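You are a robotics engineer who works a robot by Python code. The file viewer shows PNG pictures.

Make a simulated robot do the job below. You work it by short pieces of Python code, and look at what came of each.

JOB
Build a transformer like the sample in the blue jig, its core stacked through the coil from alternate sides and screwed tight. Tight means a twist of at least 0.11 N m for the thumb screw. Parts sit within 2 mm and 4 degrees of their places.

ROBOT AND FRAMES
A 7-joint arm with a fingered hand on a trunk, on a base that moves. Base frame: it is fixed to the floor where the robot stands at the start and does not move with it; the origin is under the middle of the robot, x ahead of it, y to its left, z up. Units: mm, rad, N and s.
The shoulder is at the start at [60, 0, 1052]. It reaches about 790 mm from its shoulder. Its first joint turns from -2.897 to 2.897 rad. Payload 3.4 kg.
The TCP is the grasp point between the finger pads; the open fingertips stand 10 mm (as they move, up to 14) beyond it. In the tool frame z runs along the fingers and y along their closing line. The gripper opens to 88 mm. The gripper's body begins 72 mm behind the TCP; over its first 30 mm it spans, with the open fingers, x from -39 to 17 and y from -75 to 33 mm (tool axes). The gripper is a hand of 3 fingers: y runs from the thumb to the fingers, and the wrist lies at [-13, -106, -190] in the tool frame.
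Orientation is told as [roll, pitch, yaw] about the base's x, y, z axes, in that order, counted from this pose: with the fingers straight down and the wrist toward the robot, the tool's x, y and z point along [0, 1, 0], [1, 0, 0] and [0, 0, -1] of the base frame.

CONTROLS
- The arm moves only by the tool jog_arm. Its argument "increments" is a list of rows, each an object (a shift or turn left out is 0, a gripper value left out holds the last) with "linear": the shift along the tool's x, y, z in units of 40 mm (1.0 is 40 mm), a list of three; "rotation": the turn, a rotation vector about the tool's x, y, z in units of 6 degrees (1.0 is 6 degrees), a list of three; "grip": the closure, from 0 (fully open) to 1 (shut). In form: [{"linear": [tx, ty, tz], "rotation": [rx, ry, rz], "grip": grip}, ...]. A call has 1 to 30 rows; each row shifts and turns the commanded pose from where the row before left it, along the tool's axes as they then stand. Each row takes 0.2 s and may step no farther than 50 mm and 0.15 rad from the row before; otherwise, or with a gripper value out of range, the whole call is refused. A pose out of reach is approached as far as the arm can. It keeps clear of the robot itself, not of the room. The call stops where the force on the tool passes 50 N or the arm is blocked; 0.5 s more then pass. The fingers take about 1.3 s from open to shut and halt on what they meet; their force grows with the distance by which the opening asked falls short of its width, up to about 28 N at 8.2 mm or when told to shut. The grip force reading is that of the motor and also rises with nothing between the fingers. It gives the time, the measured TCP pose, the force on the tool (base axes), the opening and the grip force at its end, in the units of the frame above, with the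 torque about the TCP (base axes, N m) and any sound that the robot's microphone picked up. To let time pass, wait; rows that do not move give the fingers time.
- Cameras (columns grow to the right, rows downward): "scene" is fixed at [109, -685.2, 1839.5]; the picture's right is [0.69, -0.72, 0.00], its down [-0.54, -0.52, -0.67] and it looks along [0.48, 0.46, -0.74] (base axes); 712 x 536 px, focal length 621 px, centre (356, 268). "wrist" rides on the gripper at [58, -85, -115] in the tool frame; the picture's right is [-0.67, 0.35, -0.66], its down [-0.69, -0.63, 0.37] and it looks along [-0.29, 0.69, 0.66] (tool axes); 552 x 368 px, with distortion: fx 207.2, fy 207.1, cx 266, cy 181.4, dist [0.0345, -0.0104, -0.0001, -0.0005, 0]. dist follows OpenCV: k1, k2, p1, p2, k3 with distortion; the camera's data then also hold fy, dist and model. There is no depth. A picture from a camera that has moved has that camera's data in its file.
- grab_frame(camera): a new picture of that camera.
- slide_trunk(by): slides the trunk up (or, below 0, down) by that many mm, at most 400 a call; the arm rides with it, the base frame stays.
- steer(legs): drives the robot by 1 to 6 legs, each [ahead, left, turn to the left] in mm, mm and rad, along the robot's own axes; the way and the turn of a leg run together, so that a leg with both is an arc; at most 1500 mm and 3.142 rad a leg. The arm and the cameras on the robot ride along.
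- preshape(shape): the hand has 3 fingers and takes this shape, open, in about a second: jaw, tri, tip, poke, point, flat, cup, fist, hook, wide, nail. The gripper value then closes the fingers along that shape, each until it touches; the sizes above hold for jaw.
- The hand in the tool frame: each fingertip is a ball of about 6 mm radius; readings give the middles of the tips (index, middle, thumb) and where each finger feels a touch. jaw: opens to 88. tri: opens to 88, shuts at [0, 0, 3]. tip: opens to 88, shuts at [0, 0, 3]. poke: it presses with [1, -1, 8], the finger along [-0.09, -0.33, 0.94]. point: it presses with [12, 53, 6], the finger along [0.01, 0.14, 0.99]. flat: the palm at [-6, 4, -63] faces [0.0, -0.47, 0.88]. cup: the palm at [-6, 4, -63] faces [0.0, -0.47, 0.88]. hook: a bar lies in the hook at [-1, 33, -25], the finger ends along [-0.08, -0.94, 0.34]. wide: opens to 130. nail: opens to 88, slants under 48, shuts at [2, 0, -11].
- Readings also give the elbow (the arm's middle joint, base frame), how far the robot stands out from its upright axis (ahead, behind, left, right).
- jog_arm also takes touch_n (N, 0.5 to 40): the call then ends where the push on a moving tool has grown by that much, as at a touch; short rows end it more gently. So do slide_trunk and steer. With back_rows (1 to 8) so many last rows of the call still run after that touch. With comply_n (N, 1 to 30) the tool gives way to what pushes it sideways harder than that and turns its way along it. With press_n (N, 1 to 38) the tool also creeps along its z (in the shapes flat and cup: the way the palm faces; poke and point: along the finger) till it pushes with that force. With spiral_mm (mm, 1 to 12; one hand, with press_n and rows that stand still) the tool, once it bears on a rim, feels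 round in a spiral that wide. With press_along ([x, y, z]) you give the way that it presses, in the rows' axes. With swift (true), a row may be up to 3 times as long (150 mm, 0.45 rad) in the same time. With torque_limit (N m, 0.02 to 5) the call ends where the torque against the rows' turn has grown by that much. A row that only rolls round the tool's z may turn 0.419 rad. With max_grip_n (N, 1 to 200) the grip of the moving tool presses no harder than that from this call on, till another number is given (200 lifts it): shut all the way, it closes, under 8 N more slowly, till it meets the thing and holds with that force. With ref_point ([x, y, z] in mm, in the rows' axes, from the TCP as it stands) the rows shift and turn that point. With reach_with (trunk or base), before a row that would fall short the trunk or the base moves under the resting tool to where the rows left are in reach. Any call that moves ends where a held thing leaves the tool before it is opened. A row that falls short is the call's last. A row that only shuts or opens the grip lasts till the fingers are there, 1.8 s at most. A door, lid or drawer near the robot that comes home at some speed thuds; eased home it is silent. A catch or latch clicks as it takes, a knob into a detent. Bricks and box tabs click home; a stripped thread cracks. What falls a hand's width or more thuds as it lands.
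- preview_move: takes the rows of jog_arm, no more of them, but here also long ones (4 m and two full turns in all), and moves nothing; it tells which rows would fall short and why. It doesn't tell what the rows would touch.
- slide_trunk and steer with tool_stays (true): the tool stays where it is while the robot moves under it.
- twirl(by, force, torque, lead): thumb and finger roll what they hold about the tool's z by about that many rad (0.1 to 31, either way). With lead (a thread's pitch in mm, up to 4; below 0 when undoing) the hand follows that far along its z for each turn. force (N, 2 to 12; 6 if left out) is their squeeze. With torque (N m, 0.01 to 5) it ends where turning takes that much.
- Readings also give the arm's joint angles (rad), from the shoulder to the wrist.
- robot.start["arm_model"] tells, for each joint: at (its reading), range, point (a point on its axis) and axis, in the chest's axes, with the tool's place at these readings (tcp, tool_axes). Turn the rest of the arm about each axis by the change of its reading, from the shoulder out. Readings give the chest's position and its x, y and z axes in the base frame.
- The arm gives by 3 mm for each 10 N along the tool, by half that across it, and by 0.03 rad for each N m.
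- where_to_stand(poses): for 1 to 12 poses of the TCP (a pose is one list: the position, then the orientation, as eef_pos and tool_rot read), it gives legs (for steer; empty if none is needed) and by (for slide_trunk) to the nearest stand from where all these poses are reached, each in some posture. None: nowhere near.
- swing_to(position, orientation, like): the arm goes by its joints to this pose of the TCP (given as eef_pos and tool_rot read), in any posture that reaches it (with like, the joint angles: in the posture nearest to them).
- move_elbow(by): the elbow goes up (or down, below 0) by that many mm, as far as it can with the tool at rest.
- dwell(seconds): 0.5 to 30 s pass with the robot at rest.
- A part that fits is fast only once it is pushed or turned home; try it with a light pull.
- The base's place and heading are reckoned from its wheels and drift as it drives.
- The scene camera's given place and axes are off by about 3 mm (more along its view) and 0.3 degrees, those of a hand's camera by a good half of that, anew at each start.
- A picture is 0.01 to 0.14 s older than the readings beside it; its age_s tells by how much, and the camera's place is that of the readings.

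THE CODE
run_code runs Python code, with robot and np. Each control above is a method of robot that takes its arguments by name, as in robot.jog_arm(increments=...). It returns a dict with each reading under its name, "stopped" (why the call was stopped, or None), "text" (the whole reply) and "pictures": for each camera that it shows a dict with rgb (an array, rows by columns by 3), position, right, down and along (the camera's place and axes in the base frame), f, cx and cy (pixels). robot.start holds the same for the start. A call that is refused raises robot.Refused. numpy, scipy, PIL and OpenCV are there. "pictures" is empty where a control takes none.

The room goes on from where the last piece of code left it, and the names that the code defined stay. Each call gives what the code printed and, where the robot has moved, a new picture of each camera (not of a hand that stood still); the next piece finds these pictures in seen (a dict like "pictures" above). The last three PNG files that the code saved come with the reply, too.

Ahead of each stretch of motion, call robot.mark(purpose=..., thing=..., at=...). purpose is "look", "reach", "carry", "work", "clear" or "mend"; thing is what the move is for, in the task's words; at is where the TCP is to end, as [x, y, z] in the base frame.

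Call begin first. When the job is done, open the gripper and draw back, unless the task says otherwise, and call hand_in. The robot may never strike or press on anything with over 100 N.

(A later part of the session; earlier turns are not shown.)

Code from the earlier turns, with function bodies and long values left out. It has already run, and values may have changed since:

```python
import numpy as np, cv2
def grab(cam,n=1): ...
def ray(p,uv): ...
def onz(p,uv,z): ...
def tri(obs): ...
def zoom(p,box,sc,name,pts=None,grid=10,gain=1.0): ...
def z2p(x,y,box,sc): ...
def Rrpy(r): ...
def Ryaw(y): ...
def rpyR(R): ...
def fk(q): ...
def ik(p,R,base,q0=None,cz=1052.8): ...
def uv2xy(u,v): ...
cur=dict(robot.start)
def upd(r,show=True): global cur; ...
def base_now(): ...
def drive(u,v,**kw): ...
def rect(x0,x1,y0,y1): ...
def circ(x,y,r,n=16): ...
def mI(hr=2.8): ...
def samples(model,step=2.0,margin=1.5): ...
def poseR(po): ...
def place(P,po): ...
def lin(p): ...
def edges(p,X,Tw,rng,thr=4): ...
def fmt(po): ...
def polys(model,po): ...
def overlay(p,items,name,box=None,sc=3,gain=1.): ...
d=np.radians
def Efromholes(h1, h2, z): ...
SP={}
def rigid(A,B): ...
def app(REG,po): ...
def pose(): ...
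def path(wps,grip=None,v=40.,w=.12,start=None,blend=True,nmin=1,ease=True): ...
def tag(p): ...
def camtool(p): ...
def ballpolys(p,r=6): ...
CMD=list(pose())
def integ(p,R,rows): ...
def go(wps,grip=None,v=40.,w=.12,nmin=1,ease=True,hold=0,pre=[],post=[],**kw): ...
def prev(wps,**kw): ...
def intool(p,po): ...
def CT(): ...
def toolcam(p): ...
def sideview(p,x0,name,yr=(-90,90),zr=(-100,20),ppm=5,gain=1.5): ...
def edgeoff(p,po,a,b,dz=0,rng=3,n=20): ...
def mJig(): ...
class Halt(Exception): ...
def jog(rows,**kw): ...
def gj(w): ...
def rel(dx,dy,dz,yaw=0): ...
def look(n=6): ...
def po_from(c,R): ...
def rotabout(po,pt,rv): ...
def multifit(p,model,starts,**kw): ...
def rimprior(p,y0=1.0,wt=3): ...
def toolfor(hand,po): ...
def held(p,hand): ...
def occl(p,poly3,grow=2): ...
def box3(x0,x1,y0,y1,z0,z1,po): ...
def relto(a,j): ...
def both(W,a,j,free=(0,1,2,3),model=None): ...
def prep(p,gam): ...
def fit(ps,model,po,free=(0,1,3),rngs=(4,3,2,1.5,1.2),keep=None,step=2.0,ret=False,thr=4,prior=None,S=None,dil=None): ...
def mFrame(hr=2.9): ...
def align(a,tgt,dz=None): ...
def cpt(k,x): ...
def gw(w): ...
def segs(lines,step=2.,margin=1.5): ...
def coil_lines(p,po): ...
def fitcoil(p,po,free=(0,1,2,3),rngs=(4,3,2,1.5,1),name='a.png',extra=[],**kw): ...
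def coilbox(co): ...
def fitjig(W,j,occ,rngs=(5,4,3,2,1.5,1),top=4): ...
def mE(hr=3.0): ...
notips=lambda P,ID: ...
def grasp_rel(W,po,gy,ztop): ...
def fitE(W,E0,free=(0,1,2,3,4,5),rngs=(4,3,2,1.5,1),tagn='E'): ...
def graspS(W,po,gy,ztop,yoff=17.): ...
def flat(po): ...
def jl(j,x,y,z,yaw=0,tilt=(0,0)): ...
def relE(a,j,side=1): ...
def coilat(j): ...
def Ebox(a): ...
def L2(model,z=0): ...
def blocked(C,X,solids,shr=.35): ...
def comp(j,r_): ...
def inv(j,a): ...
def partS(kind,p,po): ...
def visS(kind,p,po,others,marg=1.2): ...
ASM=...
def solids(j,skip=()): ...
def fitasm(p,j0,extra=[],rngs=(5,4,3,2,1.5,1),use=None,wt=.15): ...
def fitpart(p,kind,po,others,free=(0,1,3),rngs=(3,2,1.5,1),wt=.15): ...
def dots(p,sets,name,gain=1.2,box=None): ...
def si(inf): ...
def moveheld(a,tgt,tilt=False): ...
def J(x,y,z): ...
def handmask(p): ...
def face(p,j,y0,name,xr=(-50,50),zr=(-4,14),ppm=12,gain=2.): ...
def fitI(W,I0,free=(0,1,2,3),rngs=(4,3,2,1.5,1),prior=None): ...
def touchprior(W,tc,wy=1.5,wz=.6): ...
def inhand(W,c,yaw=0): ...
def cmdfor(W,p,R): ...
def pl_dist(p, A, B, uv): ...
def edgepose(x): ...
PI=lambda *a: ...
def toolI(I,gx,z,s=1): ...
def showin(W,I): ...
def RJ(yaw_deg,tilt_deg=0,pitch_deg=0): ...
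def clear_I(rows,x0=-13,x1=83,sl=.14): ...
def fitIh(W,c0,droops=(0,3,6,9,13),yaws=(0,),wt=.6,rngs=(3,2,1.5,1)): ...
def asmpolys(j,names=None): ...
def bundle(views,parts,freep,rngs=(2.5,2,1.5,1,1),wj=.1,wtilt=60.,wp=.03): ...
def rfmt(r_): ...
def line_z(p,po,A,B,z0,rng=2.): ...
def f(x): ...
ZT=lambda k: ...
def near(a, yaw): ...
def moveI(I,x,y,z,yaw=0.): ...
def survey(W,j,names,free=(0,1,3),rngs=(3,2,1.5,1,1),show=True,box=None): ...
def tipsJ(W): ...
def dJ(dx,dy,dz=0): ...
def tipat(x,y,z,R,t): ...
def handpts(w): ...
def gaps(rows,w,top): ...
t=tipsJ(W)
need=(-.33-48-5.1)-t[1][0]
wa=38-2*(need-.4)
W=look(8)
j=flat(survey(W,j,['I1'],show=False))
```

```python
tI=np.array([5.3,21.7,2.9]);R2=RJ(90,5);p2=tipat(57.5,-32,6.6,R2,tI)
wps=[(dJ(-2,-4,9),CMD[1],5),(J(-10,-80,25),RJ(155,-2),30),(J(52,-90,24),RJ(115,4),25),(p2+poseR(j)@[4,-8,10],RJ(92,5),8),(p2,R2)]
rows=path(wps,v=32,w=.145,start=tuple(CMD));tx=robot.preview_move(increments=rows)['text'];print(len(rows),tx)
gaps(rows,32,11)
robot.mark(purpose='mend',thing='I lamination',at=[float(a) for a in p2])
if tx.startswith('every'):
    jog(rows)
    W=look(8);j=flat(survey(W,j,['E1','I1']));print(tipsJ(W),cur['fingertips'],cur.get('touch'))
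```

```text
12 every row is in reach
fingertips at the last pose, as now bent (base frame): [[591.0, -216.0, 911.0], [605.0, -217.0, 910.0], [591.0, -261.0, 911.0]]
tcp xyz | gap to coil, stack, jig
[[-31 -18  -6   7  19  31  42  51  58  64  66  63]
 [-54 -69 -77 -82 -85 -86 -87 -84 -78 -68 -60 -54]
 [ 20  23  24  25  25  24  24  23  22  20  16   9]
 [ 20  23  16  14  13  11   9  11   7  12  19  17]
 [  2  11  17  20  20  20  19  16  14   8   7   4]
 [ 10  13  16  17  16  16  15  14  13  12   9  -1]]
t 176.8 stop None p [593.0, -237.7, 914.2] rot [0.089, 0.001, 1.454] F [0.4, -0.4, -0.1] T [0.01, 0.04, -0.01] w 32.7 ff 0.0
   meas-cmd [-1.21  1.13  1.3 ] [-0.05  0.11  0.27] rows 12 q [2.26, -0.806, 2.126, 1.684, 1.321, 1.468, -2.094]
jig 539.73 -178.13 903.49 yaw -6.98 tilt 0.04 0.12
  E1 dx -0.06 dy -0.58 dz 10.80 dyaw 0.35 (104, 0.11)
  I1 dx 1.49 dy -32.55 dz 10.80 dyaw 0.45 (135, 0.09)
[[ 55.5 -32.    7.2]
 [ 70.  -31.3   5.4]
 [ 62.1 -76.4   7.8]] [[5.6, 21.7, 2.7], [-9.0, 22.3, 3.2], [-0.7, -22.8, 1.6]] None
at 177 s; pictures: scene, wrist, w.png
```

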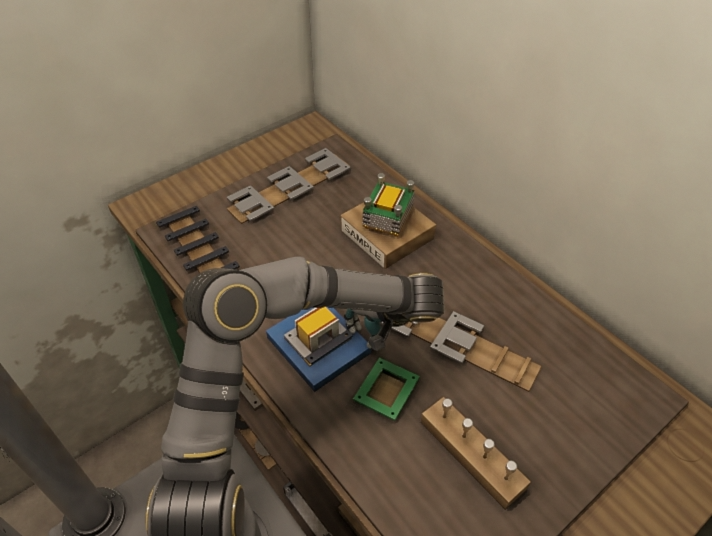

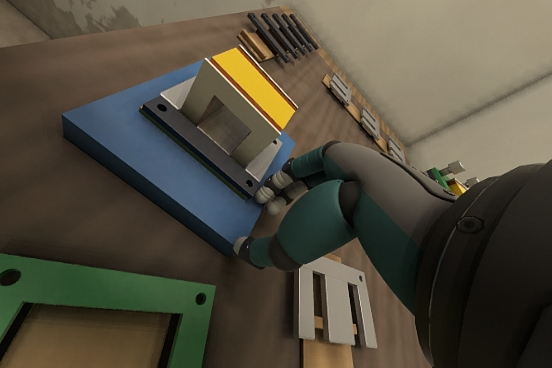

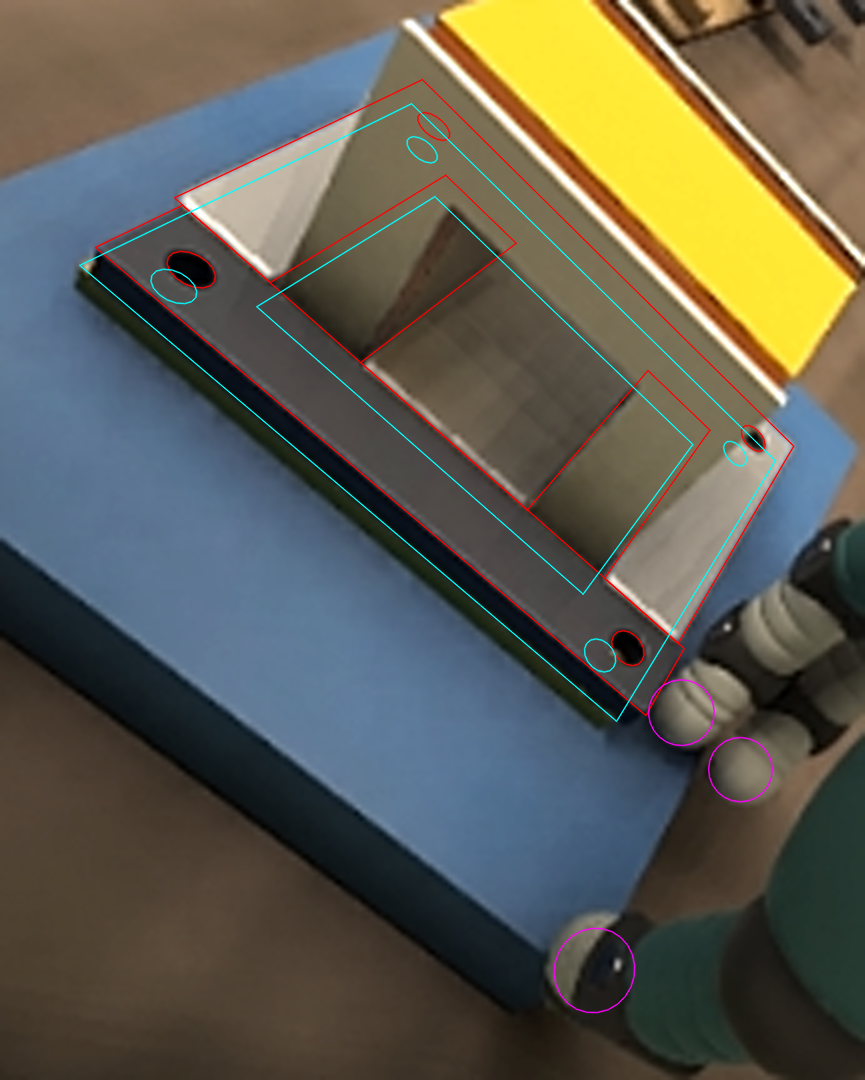

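```python
go([(dJ(-3.2,0,-.9),CMD[1])],v=2,ease=False)
W=look(8);ASM['I1'][1][0]=0;j=flat(survey(W,j,['E1','I1','brass']));print(tipsJ(W),cur['fingertips'],cur.get('touch'))
```

```text
t 177.5 stop None p [591.5, -237.6, 914.1] rot [0.087, -0.001, 1.455] F [3.0, 0.1, 1.2] T [-0.02, 0.0, -0.1] w 33.1 ff 0.0
   meas-cmd [0.47 0.84 2.1 ] [ 0.06 -0.02  0.32] rows 2 q [2.25, -0.798, 2.122, 1.7, 1.321, 1.461, -2.101]
jig 538.77 -178.25 902.73 yaw -6.94 tilt 0.07 0.12
  E1 dx -0.04 dy -0.68 dz 10.80 dyaw 0.38 (92, 0.1)
  I1 dx 0.92 dy -32.61 dz 10.80 dyaw 0.33 (133, 0.09)
  brass dx -0.33 dy 0.00 dz 4.80 dyaw 0.08 None
[[ 53.2 -31.8   7.1]
 [ 67.7 -31.1   5.3]
 [ 59.8 -76.2   7.6]] [[5.6, 21.7, 2.7], [-9.0, 22.3, 3.2], [-0.7, -22.8, 1.6]] [None, [-5.8, 21.5, 10.6], None]
at 178 s; pictures: scene, wrist, w.png
```

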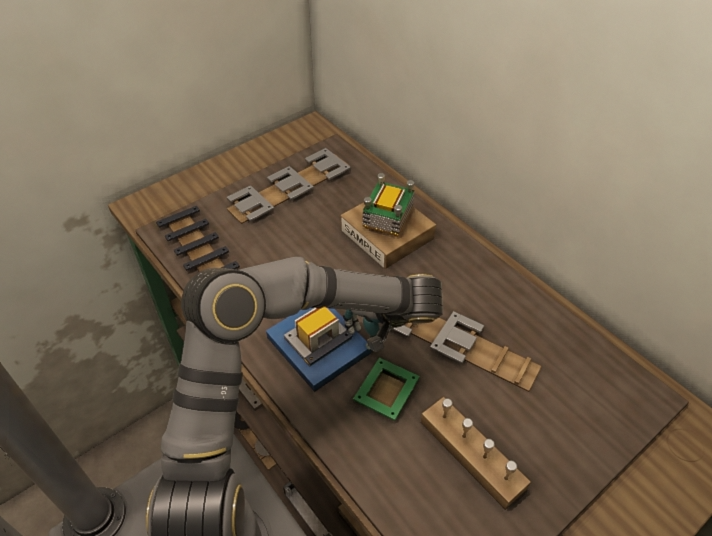

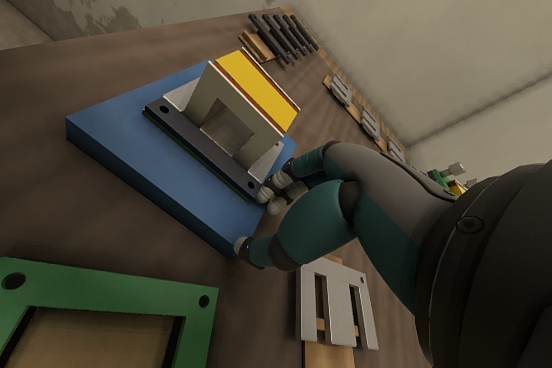

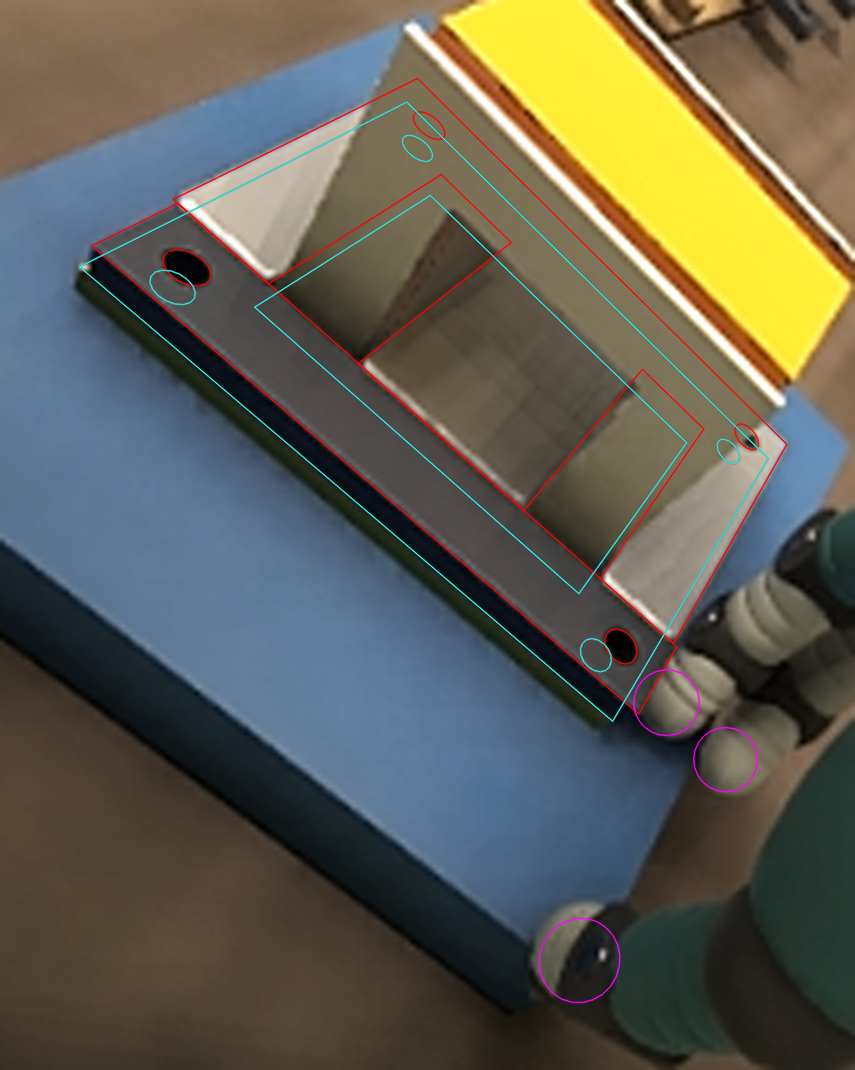

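```python
go([(dJ(-.25,0,2.2),CMD[1])],v=2,ease=False)
W=look(8);ASM['I1'][1][0]=0;j=flat(survey(W,j,['E1','I1']));print(tipsJ(W),cur['fingertips'],cur.get('touch'))
```

```text
t 178.5 stop None p [588.5, -237.6, 916.0] rot [0.088, 0.001, 1.455] F [0.6, -0.7, -0.4] T [-0.02, -0.01, -0.05] w 33.1 ff 0.0
   meas-cmd [-2.28  0.81  1.8 ] [-0.05  0.05  0.32] rows 2 q [2.244, -0.791, 2.117, 1.703, 1.316, 1.463, -2.098]
jig 540.13 -178.65 902.78 yaw -6.94 tilt 0.02 0.11
  E1 dx -0.04 dy -0.47 dz 10.80 dyaw 0.29 (86, 0.12)
  I1 dx -0.69 dy -32.65 dz 10.80 dyaw 0.46 (134, 0.1)
[[ 51.6 -31.5   9.2]
 [ 66.1 -30.9   7.4]
 [ 58.2 -76.    9.8]] [[5.6, 21.7, 2.7], [-9.0, 22.3, 3.2], [-0.7, -22.8, 1.6]] None
at 179 s; pictures: scene, wrist, w.png
```

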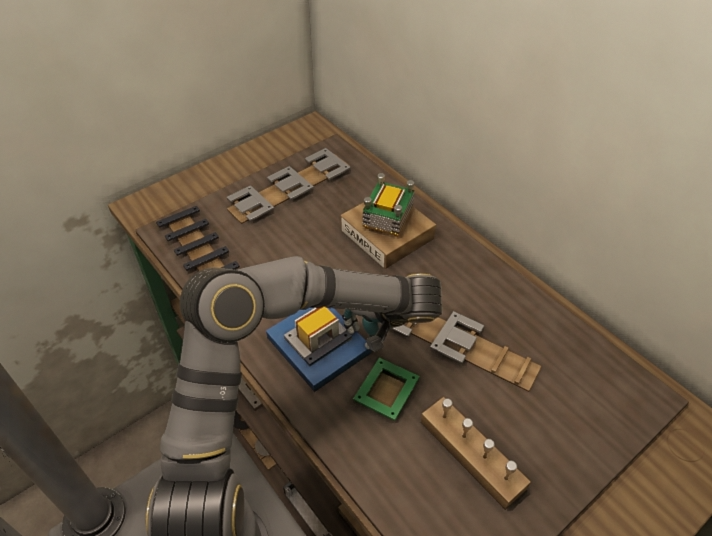

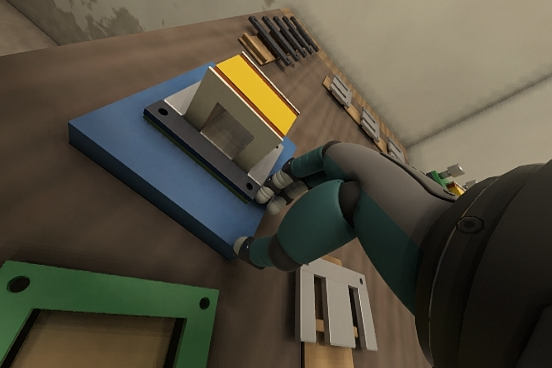

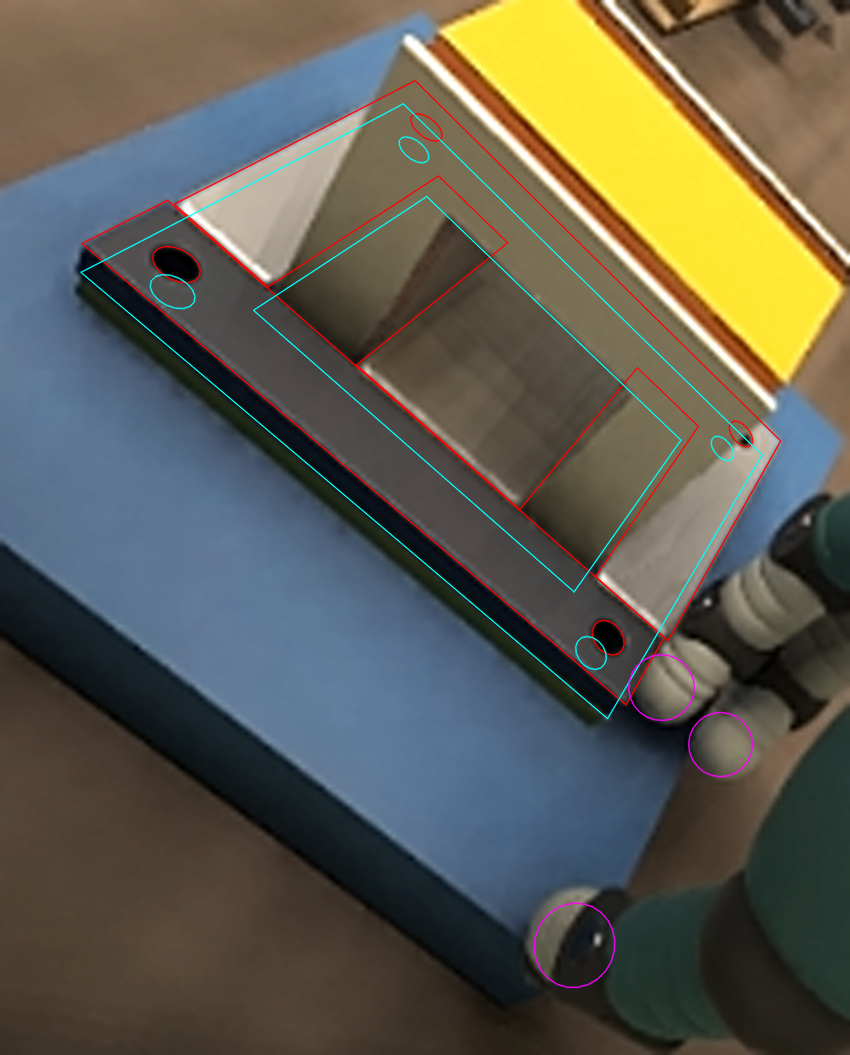

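```python
tT=np.array([0,-23,2.6]);R2=RJ(160,0);p2=tipat(-22,-51,7.6,R2,tT)
for t in(tT,tI,[-9,22,3]): print(((p2+R2@t-j[:3])@poseR(j)).round(1))
wps=[(dJ(5,-6,5),CMD[1],6),(J(52,-90,22),RJ(112,4),25),(J(-8,-80,22),RJ(150,0),30),(p2+poseR(j)@[0,-7,9],RJ(160,0),8),(p2,R2)]
rows=path(wps,v=32,w=.145,start=tuple(CMD));tx=robot.preview_move(increments=rows)['text'];print(len(rows),tx)
gaps(rows,32,11)
robot.mark(purpose='work',thing='I lamination',at=[float(a) for a in p2])
if tx.startswith('every'):
    jog(rows)
    W=look(10);keepI=ASM['I1'][1].copy();j=flat(survey(W,j,['I1']));print(tipsJ(W),cur['fingertips'],cur.get('touch'))
    def tj(W,t): return ((W['tp']+W['tR']@np.array(t,float)-j[:3])@poseR(j)).round(2)
    print(tj(W,tT))
```

```text
[-22.  -51.    7.6]
[-65.8 -40.7   7.3]
[-61.2 -27.2   7.2]
11 every row is in reach
fingertips at the last pose, as now bent (base frame): [[469.0, -210.0, 911.0], [475.0, -198.0, 911.0], [511.0, -226.0, 912.0]]
tcp xyz | gap to coil, stack, jig
[[ 61  57  52  43  33  20   7  -7 -27 -42 -44]
 [-63 -74 -82 -86 -87 -85 -82 -77 -64 -50 -43]
 [ 17  19  21  22  22  22  22  22  21  18  10]
 [ 13   5   9   8  10  11  11  12  20  20  11]
 [  3   9  14  17  18  18  17  14   4   6   4]
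 [  9  10  12  13  13  14  14  13  11   8   0]]
t 181.3 stop None p [490.5, -217.2, 913.3] rot [0.0, 0.004, 2.675] F [0.3, -0.1, -0.2] T [0.01, 0.02, 0.01] w 33.4 ff 0.0
   meas-cmd [-1.12 -1.    0.32] [-0.1  -0.2   0.21] rows 11 q [2.058, -0.717, 2.196, 1.735, 0.805, 1.674, -2.943]
jig 538.60 -176.53 903.46 yaw -6.94 tilt -0.10 -0.07
  I1 dx 1.44 dy -33.39 dz 10.80 dyaw 2.06 (34, 0.22)
[[-64.1 -43.    6.8]
 [-59.8 -29.    6.3]
 [-20.1 -52.1   8. ]] [[5.6, 21.7, 2.7], [-9.0, 22.3, 3.2], [-0.7, -22.8, 1.6]] [None, [-5.8, 21.2, 10.0], [-6.0, -24.6, -0.2]]
[-20.19 -52.83   6.98]
at 181 s; pictures: scene, wrist, w.png
```

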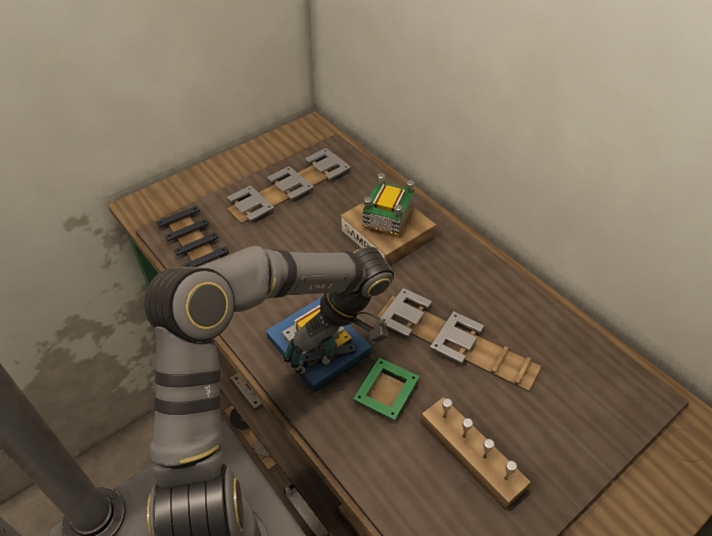

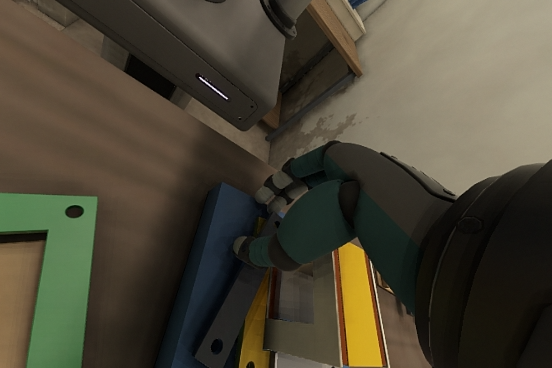

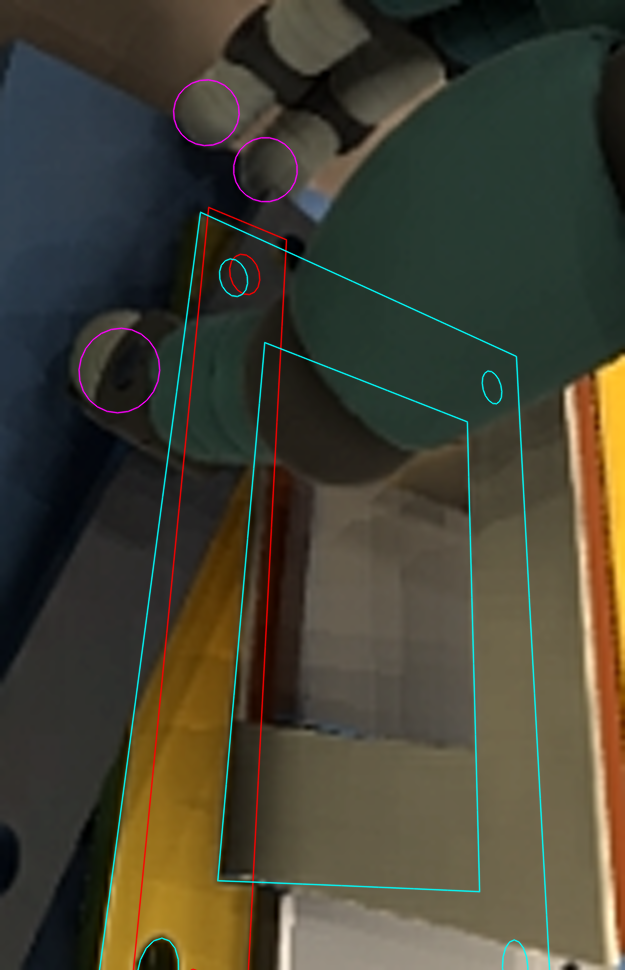

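```python
W=look(16);S=grab('scene',8)
zoom(W,(150,165,400,368),4,'w2.png',gain=2.2)
zoom(S,(260,290,380,395),9,'s.png',gain=1.3)
prep(W,.7)
jn,inf=fitasm(W,j,use=('jig','coil'));print(fmt(jn),si(inf))
for uv in[(216.5,346),(276,223.5)]:
    for z in(10.8,):print(((onz(W,uv,jn[2]+z)-jn[:3])@poseR(jn)).round(1))
```

```text
538.46 -176.48 903.50 yaw -6.84 {'n': 174, 'med': 0.165, 'inl': 0.88}
[[ 30.4 -59.4  10.8]]
[[-45.1 -26.7  10.8]]
at 181 s; pictures: w2.png, s.png
```

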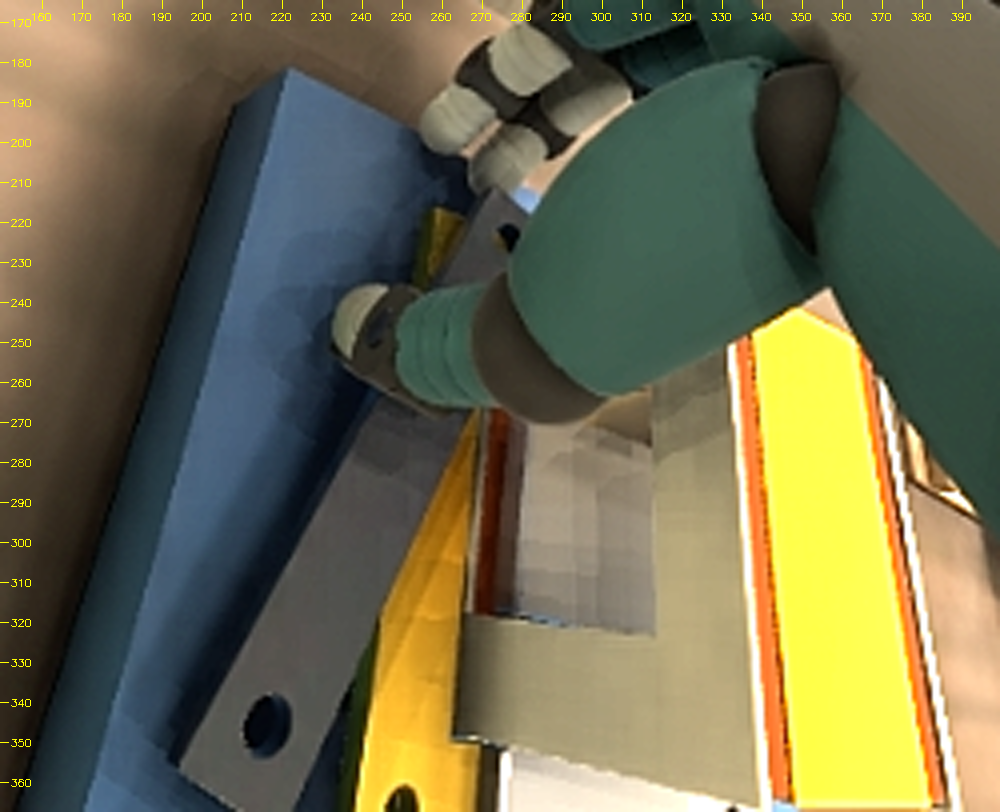

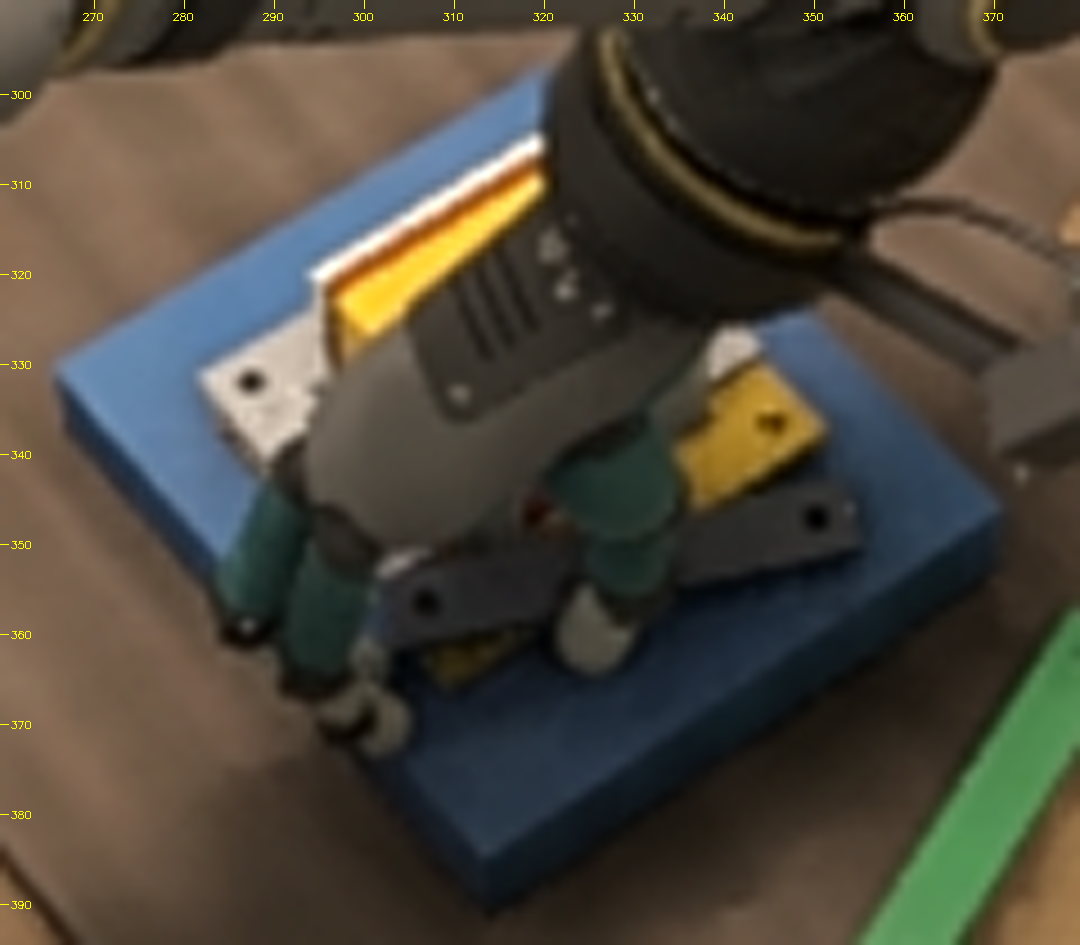

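```python
j=flat(jn);prep(W,.7)
I0=jl(j,-7,-43,10.8,d(-23.4))
Ia,inf=fit(W,mI(3),I0,free=(0,1,2,3,4,5),rngs=(4,3,2,1.5,1),thr=2,step=1.,prior=lambda q:np.r_[.1*(q[:3]-I0[:3]),3*(q[3:]-I0[3:])]);print(relto(Ia,j),inf)
print(((box3(-48,48,-8,8,-6,0,Ia)-j[:3])@poseR(j)).round(1))
S2=dict(S);js,inf=fit(S2,mJig()[:1],SP['jig'],free=(0,1,3),rngs=(2,1.5,1));print(fmt(js),inf)
for uv,z in[((287.3,331.8),10.8),((281.3,331.4),10.8),((306.7,356),10.8),((350,346.5),10.8),((345.2,336.2),4.8)]: print(uv,((onz(S,uv,js[2]+z)-js[:3])@poseR(js)).round(1))
for uv in[(276,352.5),(274.5,366),(300,358),(340,366)]: print(uv,((onz(W,uv,j[2]+10.8)-j[:3])@poseR(j)).round(1))
overlay(W,[polys(mI(3),Ia),asmpolys(j,['brass']),polys(mE(),jl(j,0,5,10.8))],'w.png',gain=2.,box=(180,170,400,368),sc=5)
```

```text
dx -6.70 dy -44.68 dz 13.49 dyaw -22.92 tilt 4.12 -0.06 {'n': 131, 'med': 0.082, 'inl': 0.99, 'dil': 0.0}
[[-54.1 -33.    8.7]
 [ 34.3 -70.2   5.3]
 [ 40.6 -55.5   6.3]
 [-47.8 -18.3   9.7]
 [-54.  -33.4  14.7]
 [ 34.4 -70.7  11.3]
 [ 40.6 -56.   12.3]
 [-47.8 -18.7  15.7]]
539.93 -172.61 904.00 yaw -6.94 {'n': 259, 'med': 0.18, 'inl': 0.9, 'dil': 0.0}
(287.3, 331.8) [[-39.   39.8  10.8]]
(281.3, 331.4) [[-47.   47.5  10.8]]
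(306.7, 356) [[-42.6 -25.3  10.8]]
(350, 346.5) [[ 29.7 -57.9  10.8]]
(345.2, 336.2) [[ 39.7 -31.4   4.8]]
(276, 352.5) [[ 32.2 -18.8  10.8]]
(274.5, 366) [[ 38.1 -19.3  10.8]]
(300, 358) [[34.4  2.3 10.8]]
(340, 366) [[38.3 45.4 10.8]]
at 181 s; pictures: w.png
```

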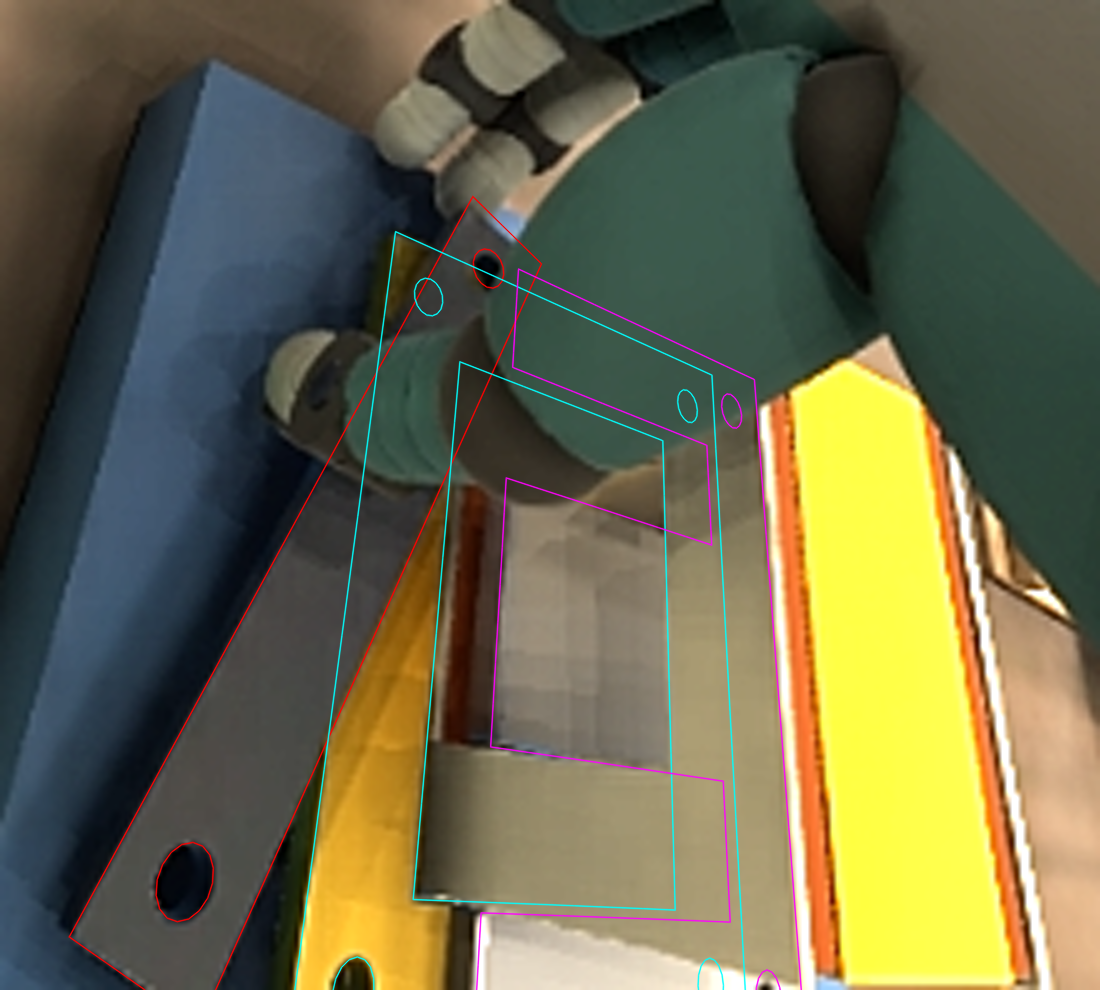

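```python
robot.mark(purpose='mend',thing='I lamination',at=[float(a) for a in dJ(0,5.5,1)])
go([(dJ(-.5,5.5,1.),CMD[1])],v=1.6,ease=False,touch_n=4)
W=look(12);prep(W,.7)
jn,inf=fitasm(W,j,use=('jig','coil'));print(fmt(jn),si(inf));j=flat(jn)
Ia,inf=multifit(W,mI(3),[jl(j,-6.5,-32-k*.45,10.8,d(-k)) for k in(0,2,4,7,10,14)],free=(0,1,3),rngs=(4,3,2,1.5,1),thr=2,step=1.);print(relto(Ia,j),inf,tj(W,tT),cur.get('touch'))
overlay(W,[polys(mI(3),Ia),asmpolys(j,['brass']),polys(mE(),jl(j,0,5,10.8))],'w.png',gain=2.,box=(180,170,400,368),sc=5)
```

```text
t 182.7 stop None p [490.4, -210.6, 914.4] rot [0.001, 0.003, 2.675] F [-0.6, -0.9, -1.0] T [0.02, 0.0, -0.01] w 32.2 ff 0.0
   meas-cmd [-1.38  0.08  0.42] [-0.13 -0.13  0.21] rows 4 q [2.049, -0.719, 2.199, 1.73, 0.812, 1.672, -2.927]
538.47 -177.00 904.17 yaw -6.90 {'n': 187, 'med': 0.189, 'inl': 0.8}
dx -6.81 dy -31.97 dz 10.80 dyaw -1.74 tilt 0.00 0.00 {'n': 148, 'med': 0.138, 'inl': 0.94, 'dil': 0.0} [-20.66 -46.84   7.26] [None, None, [-5.8, -22.4, 2.1]]
at 183 s; pictures: scene, wrist, w.png
```

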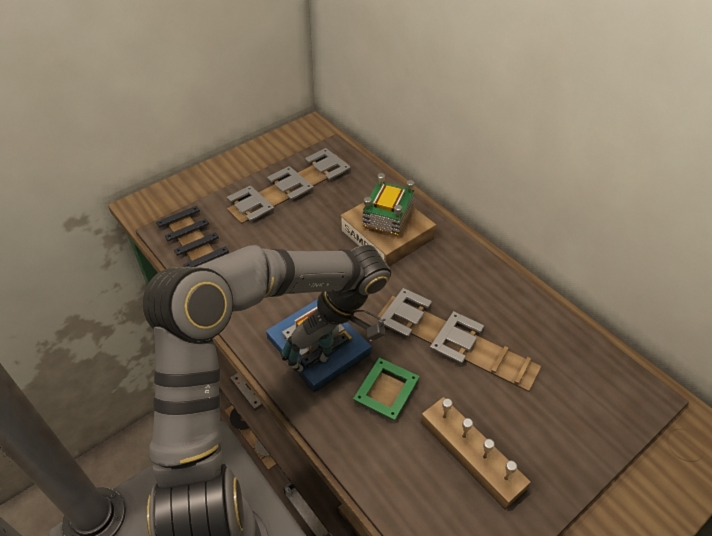

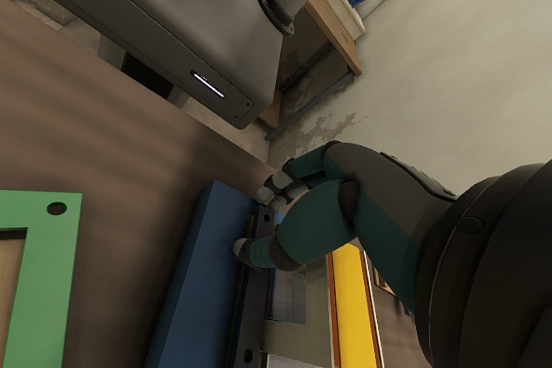

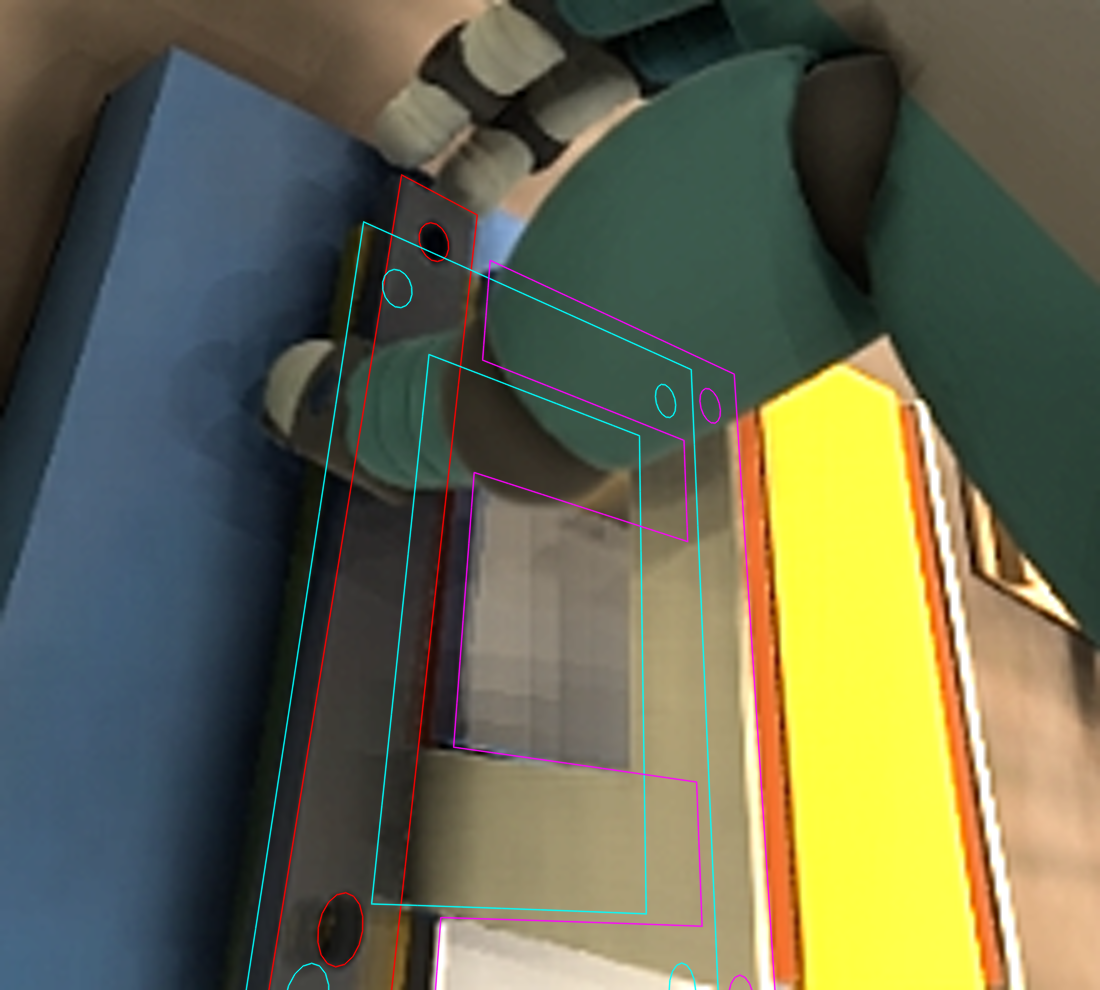

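```python
ASM['I1']=('I',inv(j,Ia));ASM['E1']=('E',np.array([0.2,6.3,10.8,d(-1.2),0,0]))
tM=np.array([-9,22.3,3.2]);m=tj(W,tM);print(m)
go([(dJ(0,.8,0),CMD[1])],v=1,ease=False)
R=CMD[1];y_=-32.3-m[1]-.8
go([(dJ(-2,-2,.3),R,1),(dJ(-3.2,y_,.3),R,1),(dJ(-57.5-m[0],y_,.3),R)],v=4,ease=False)
W=look(12);ASM['I1'][1][[0,3]]=[-3.5,0];j=flat(survey(W,j,['I1','E1'],rngs=(4,3,2,1.5,1),show=False));print(tj(W,tM),cur.get('touch'))
overlay(W,[asmpolys(j,['I1']),asmpolys(j,['brass']),asmpolys(j,['E1'])],'w.png',gain=2.,box=(180,170,400,368),sc=5)
```

```text
[-60.22 -23.02   6.57]
t 183.3 stop None p [490.0, -209.6, 914.3] rot [0.001, 0.003, 2.675] F [1.3, -1.7, -0.3] T [0.0, 0.02, -0.02] w 33.5 ff 0.0
   meas-cmd [-1.88  0.28  0.32] [-0.13 -0.13  0.21] rows 1 q [2.049, -0.721, 2.201, 1.726, 0.813, 1.674, -2.925]
t 184.9 stop None p [492.2, -220.0, 915.2] rot [-0.001, 0.003, 2.676] F [0.1, 1.0, 0.8] T [0.02, -0.01, -0.06] w 33.1 ff 0.1
   meas-cmd [-1.17  0.22  0.92] [-0.03 -0.18  0.26] rows 5 q [2.063, -0.719, 2.192, 1.733, 0.801, 1.677, -2.948]
jig 539.46 -177.74 904.11 yaw -6.93 tilt -0.04 -0.01
  I1 dx -4.97 dy -31.53 dz 10.80 dyaw -0.43 (66, 0.15)
  E1 dx 0.26 dy 5.65 dz 10.80 dyaw -1.48 (14, 0.09)
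[-58.56 -31.72   6.91] None
at 185 s; pictures: scene, wrist, w.png
```

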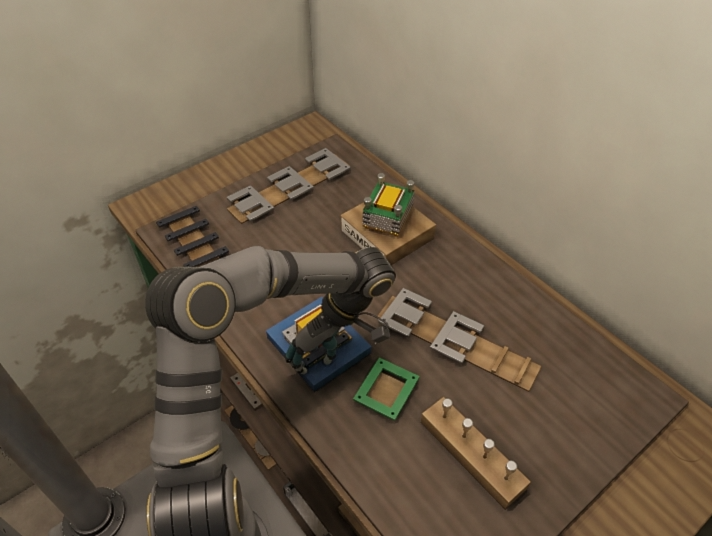

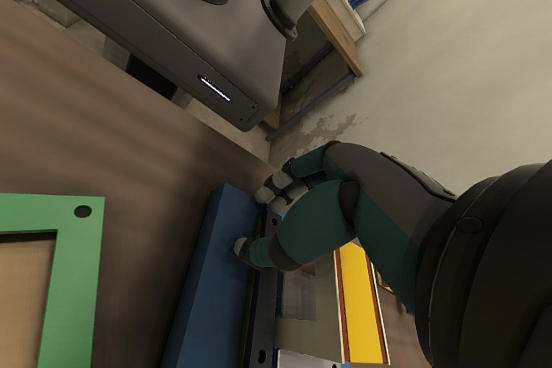

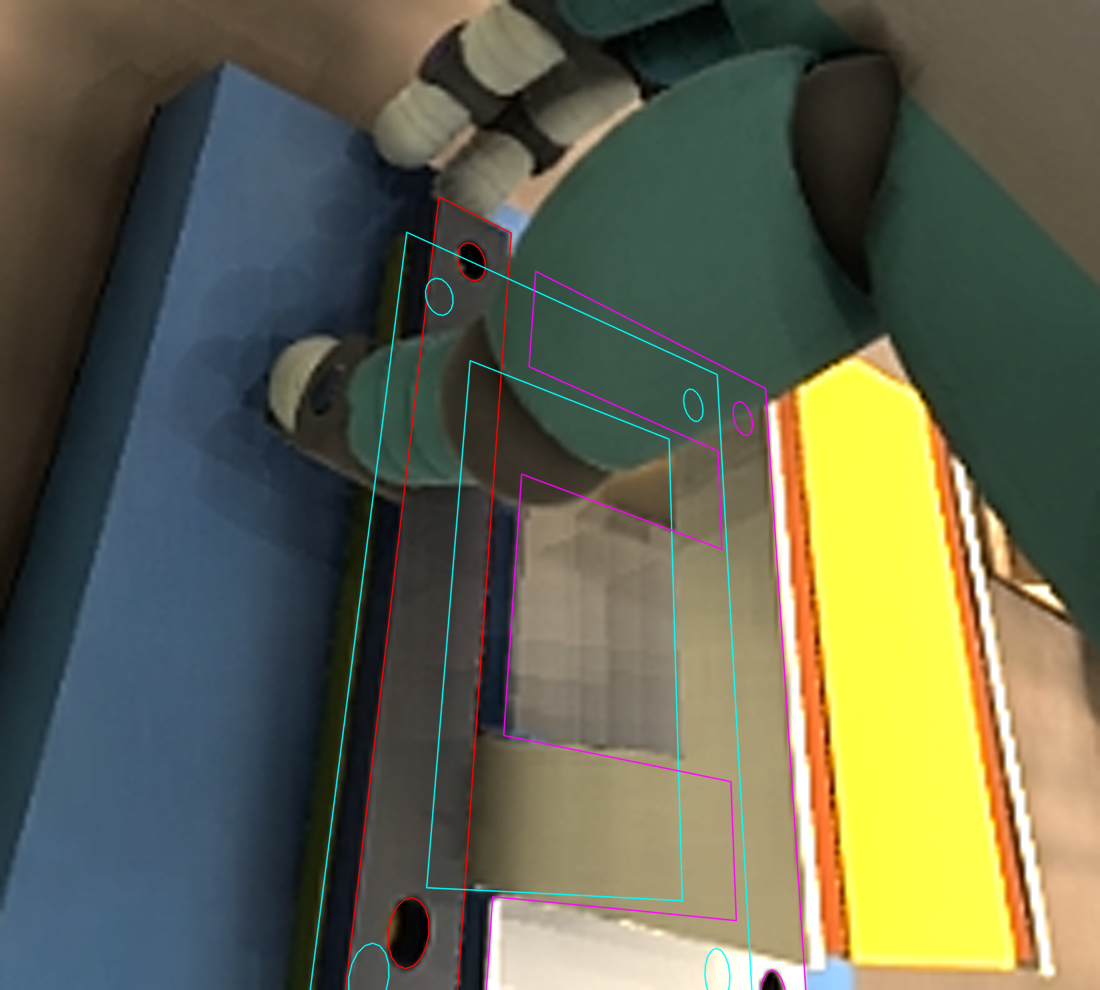

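```python
go([(dJ(3.6,-.5,0),CMD[1])],v=2,ease=False)
W=look(12);ASM['I1'][1][0]=-.8;j=flat(survey(W,j,['I1','E1'],rngs=(3,2,1.5,1),show=False));print(tj(W,tM),cur.get('touch'))
overlay(W,[asmpolys(j,['I1']),asmpolys(j,['brass']),asmpolys(j,['E1'])],'w.png',gain=2.,box=(180,170,400,368),sc=5)
```

```text
t 185.8 stop None p [494.2, -220.2, 914.6] rot [0.0, 0.003, 2.676] F [-0.4, -0.5, -0.1] T [0.0, -0.01, 0.01] w 33.1 ff 0.1
   meas-cmd [-2.68  0.95  0.32] [-0.08 -0.15  0.26] rows 2 q [2.075, -0.731, 2.196, 1.716, 0.805, 1.684, -2.948]
jig 539.29 -178.15 904.50 yaw -6.92 tilt -0.01 -0.00
  I1 dx -1.63 dy -31.70 dz 10.80 dyaw -0.15 (68, 0.14)
  E1 dx 0.23 dy 5.71 dz 10.80 dyaw -1.83 (24, 0.07)
[-54.84 -31.78   6.53] None
at 186 s; pictures: scene, wrist, w.png
```

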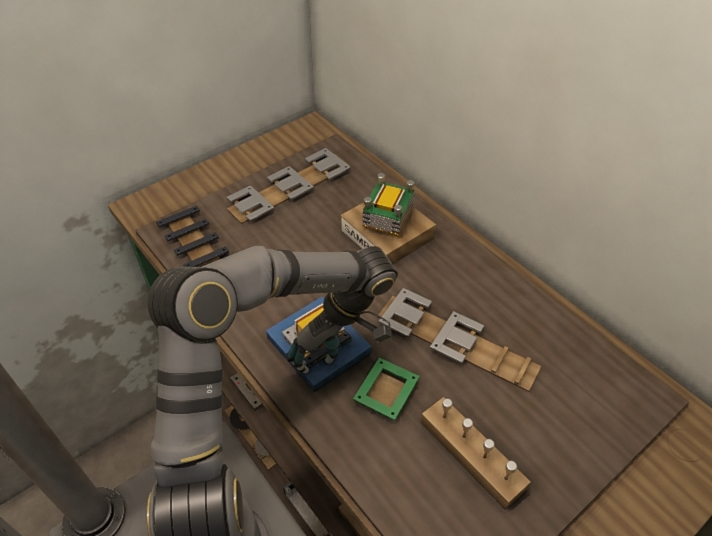

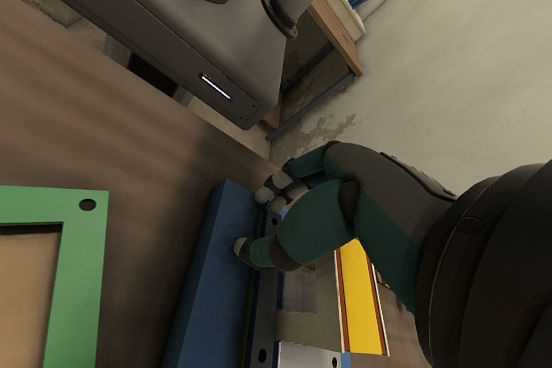

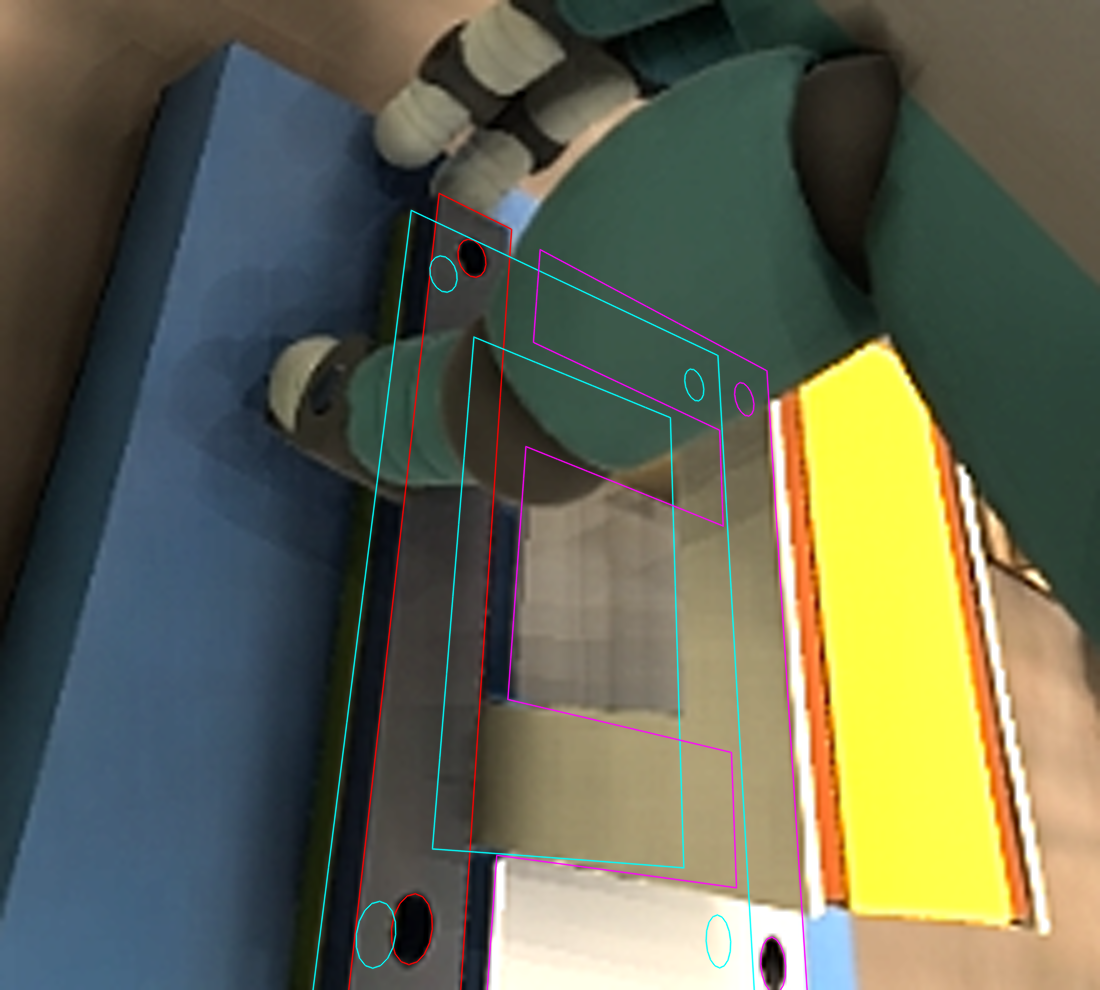

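```python
go([(dJ(.9,0,0),CMD[1])],v=2,ease=False)
W=look(12);ASM['I1'][1][0]=-.6;j=flat(survey(W,j,['I1','E1'],rngs=(2,1.5,1),show=False));print(tj(W,tM),cur.get('touch'))
zoom(W,(235,190,300,245),14,'w3.png',gain=3.2,grid=10)
```

```text
t 186.0 stop None p [494.4, -220.2, 914.6] rot [0.0, 0.003, 2.676] F [-0.2, 0.3, 0.4] T [-0.04, 0.01, -0.01] w 33.1 ff 0.1
   meas-cmd [-3.37  1.06  0.32] [-0.08 -0.15  0.26] rows 1 q [2.077, -0.731, 2.196, 1.714, 0.805, 1.684, -2.948]
jig 540.04 -178.33 904.46 yaw -6.94 tilt -0.02 -0.04
  I1 dx -1.50 dy -31.69 dz 10.80 dyaw -0.25 (67, 0.13)
  E1 dx 0.23 dy 5.63 dz 10.80 dyaw -1.70 (26, 0.09)
[-54.71 -31.72   6.56] None
at 186 s; pictures: scene, wrist, w3.png
```

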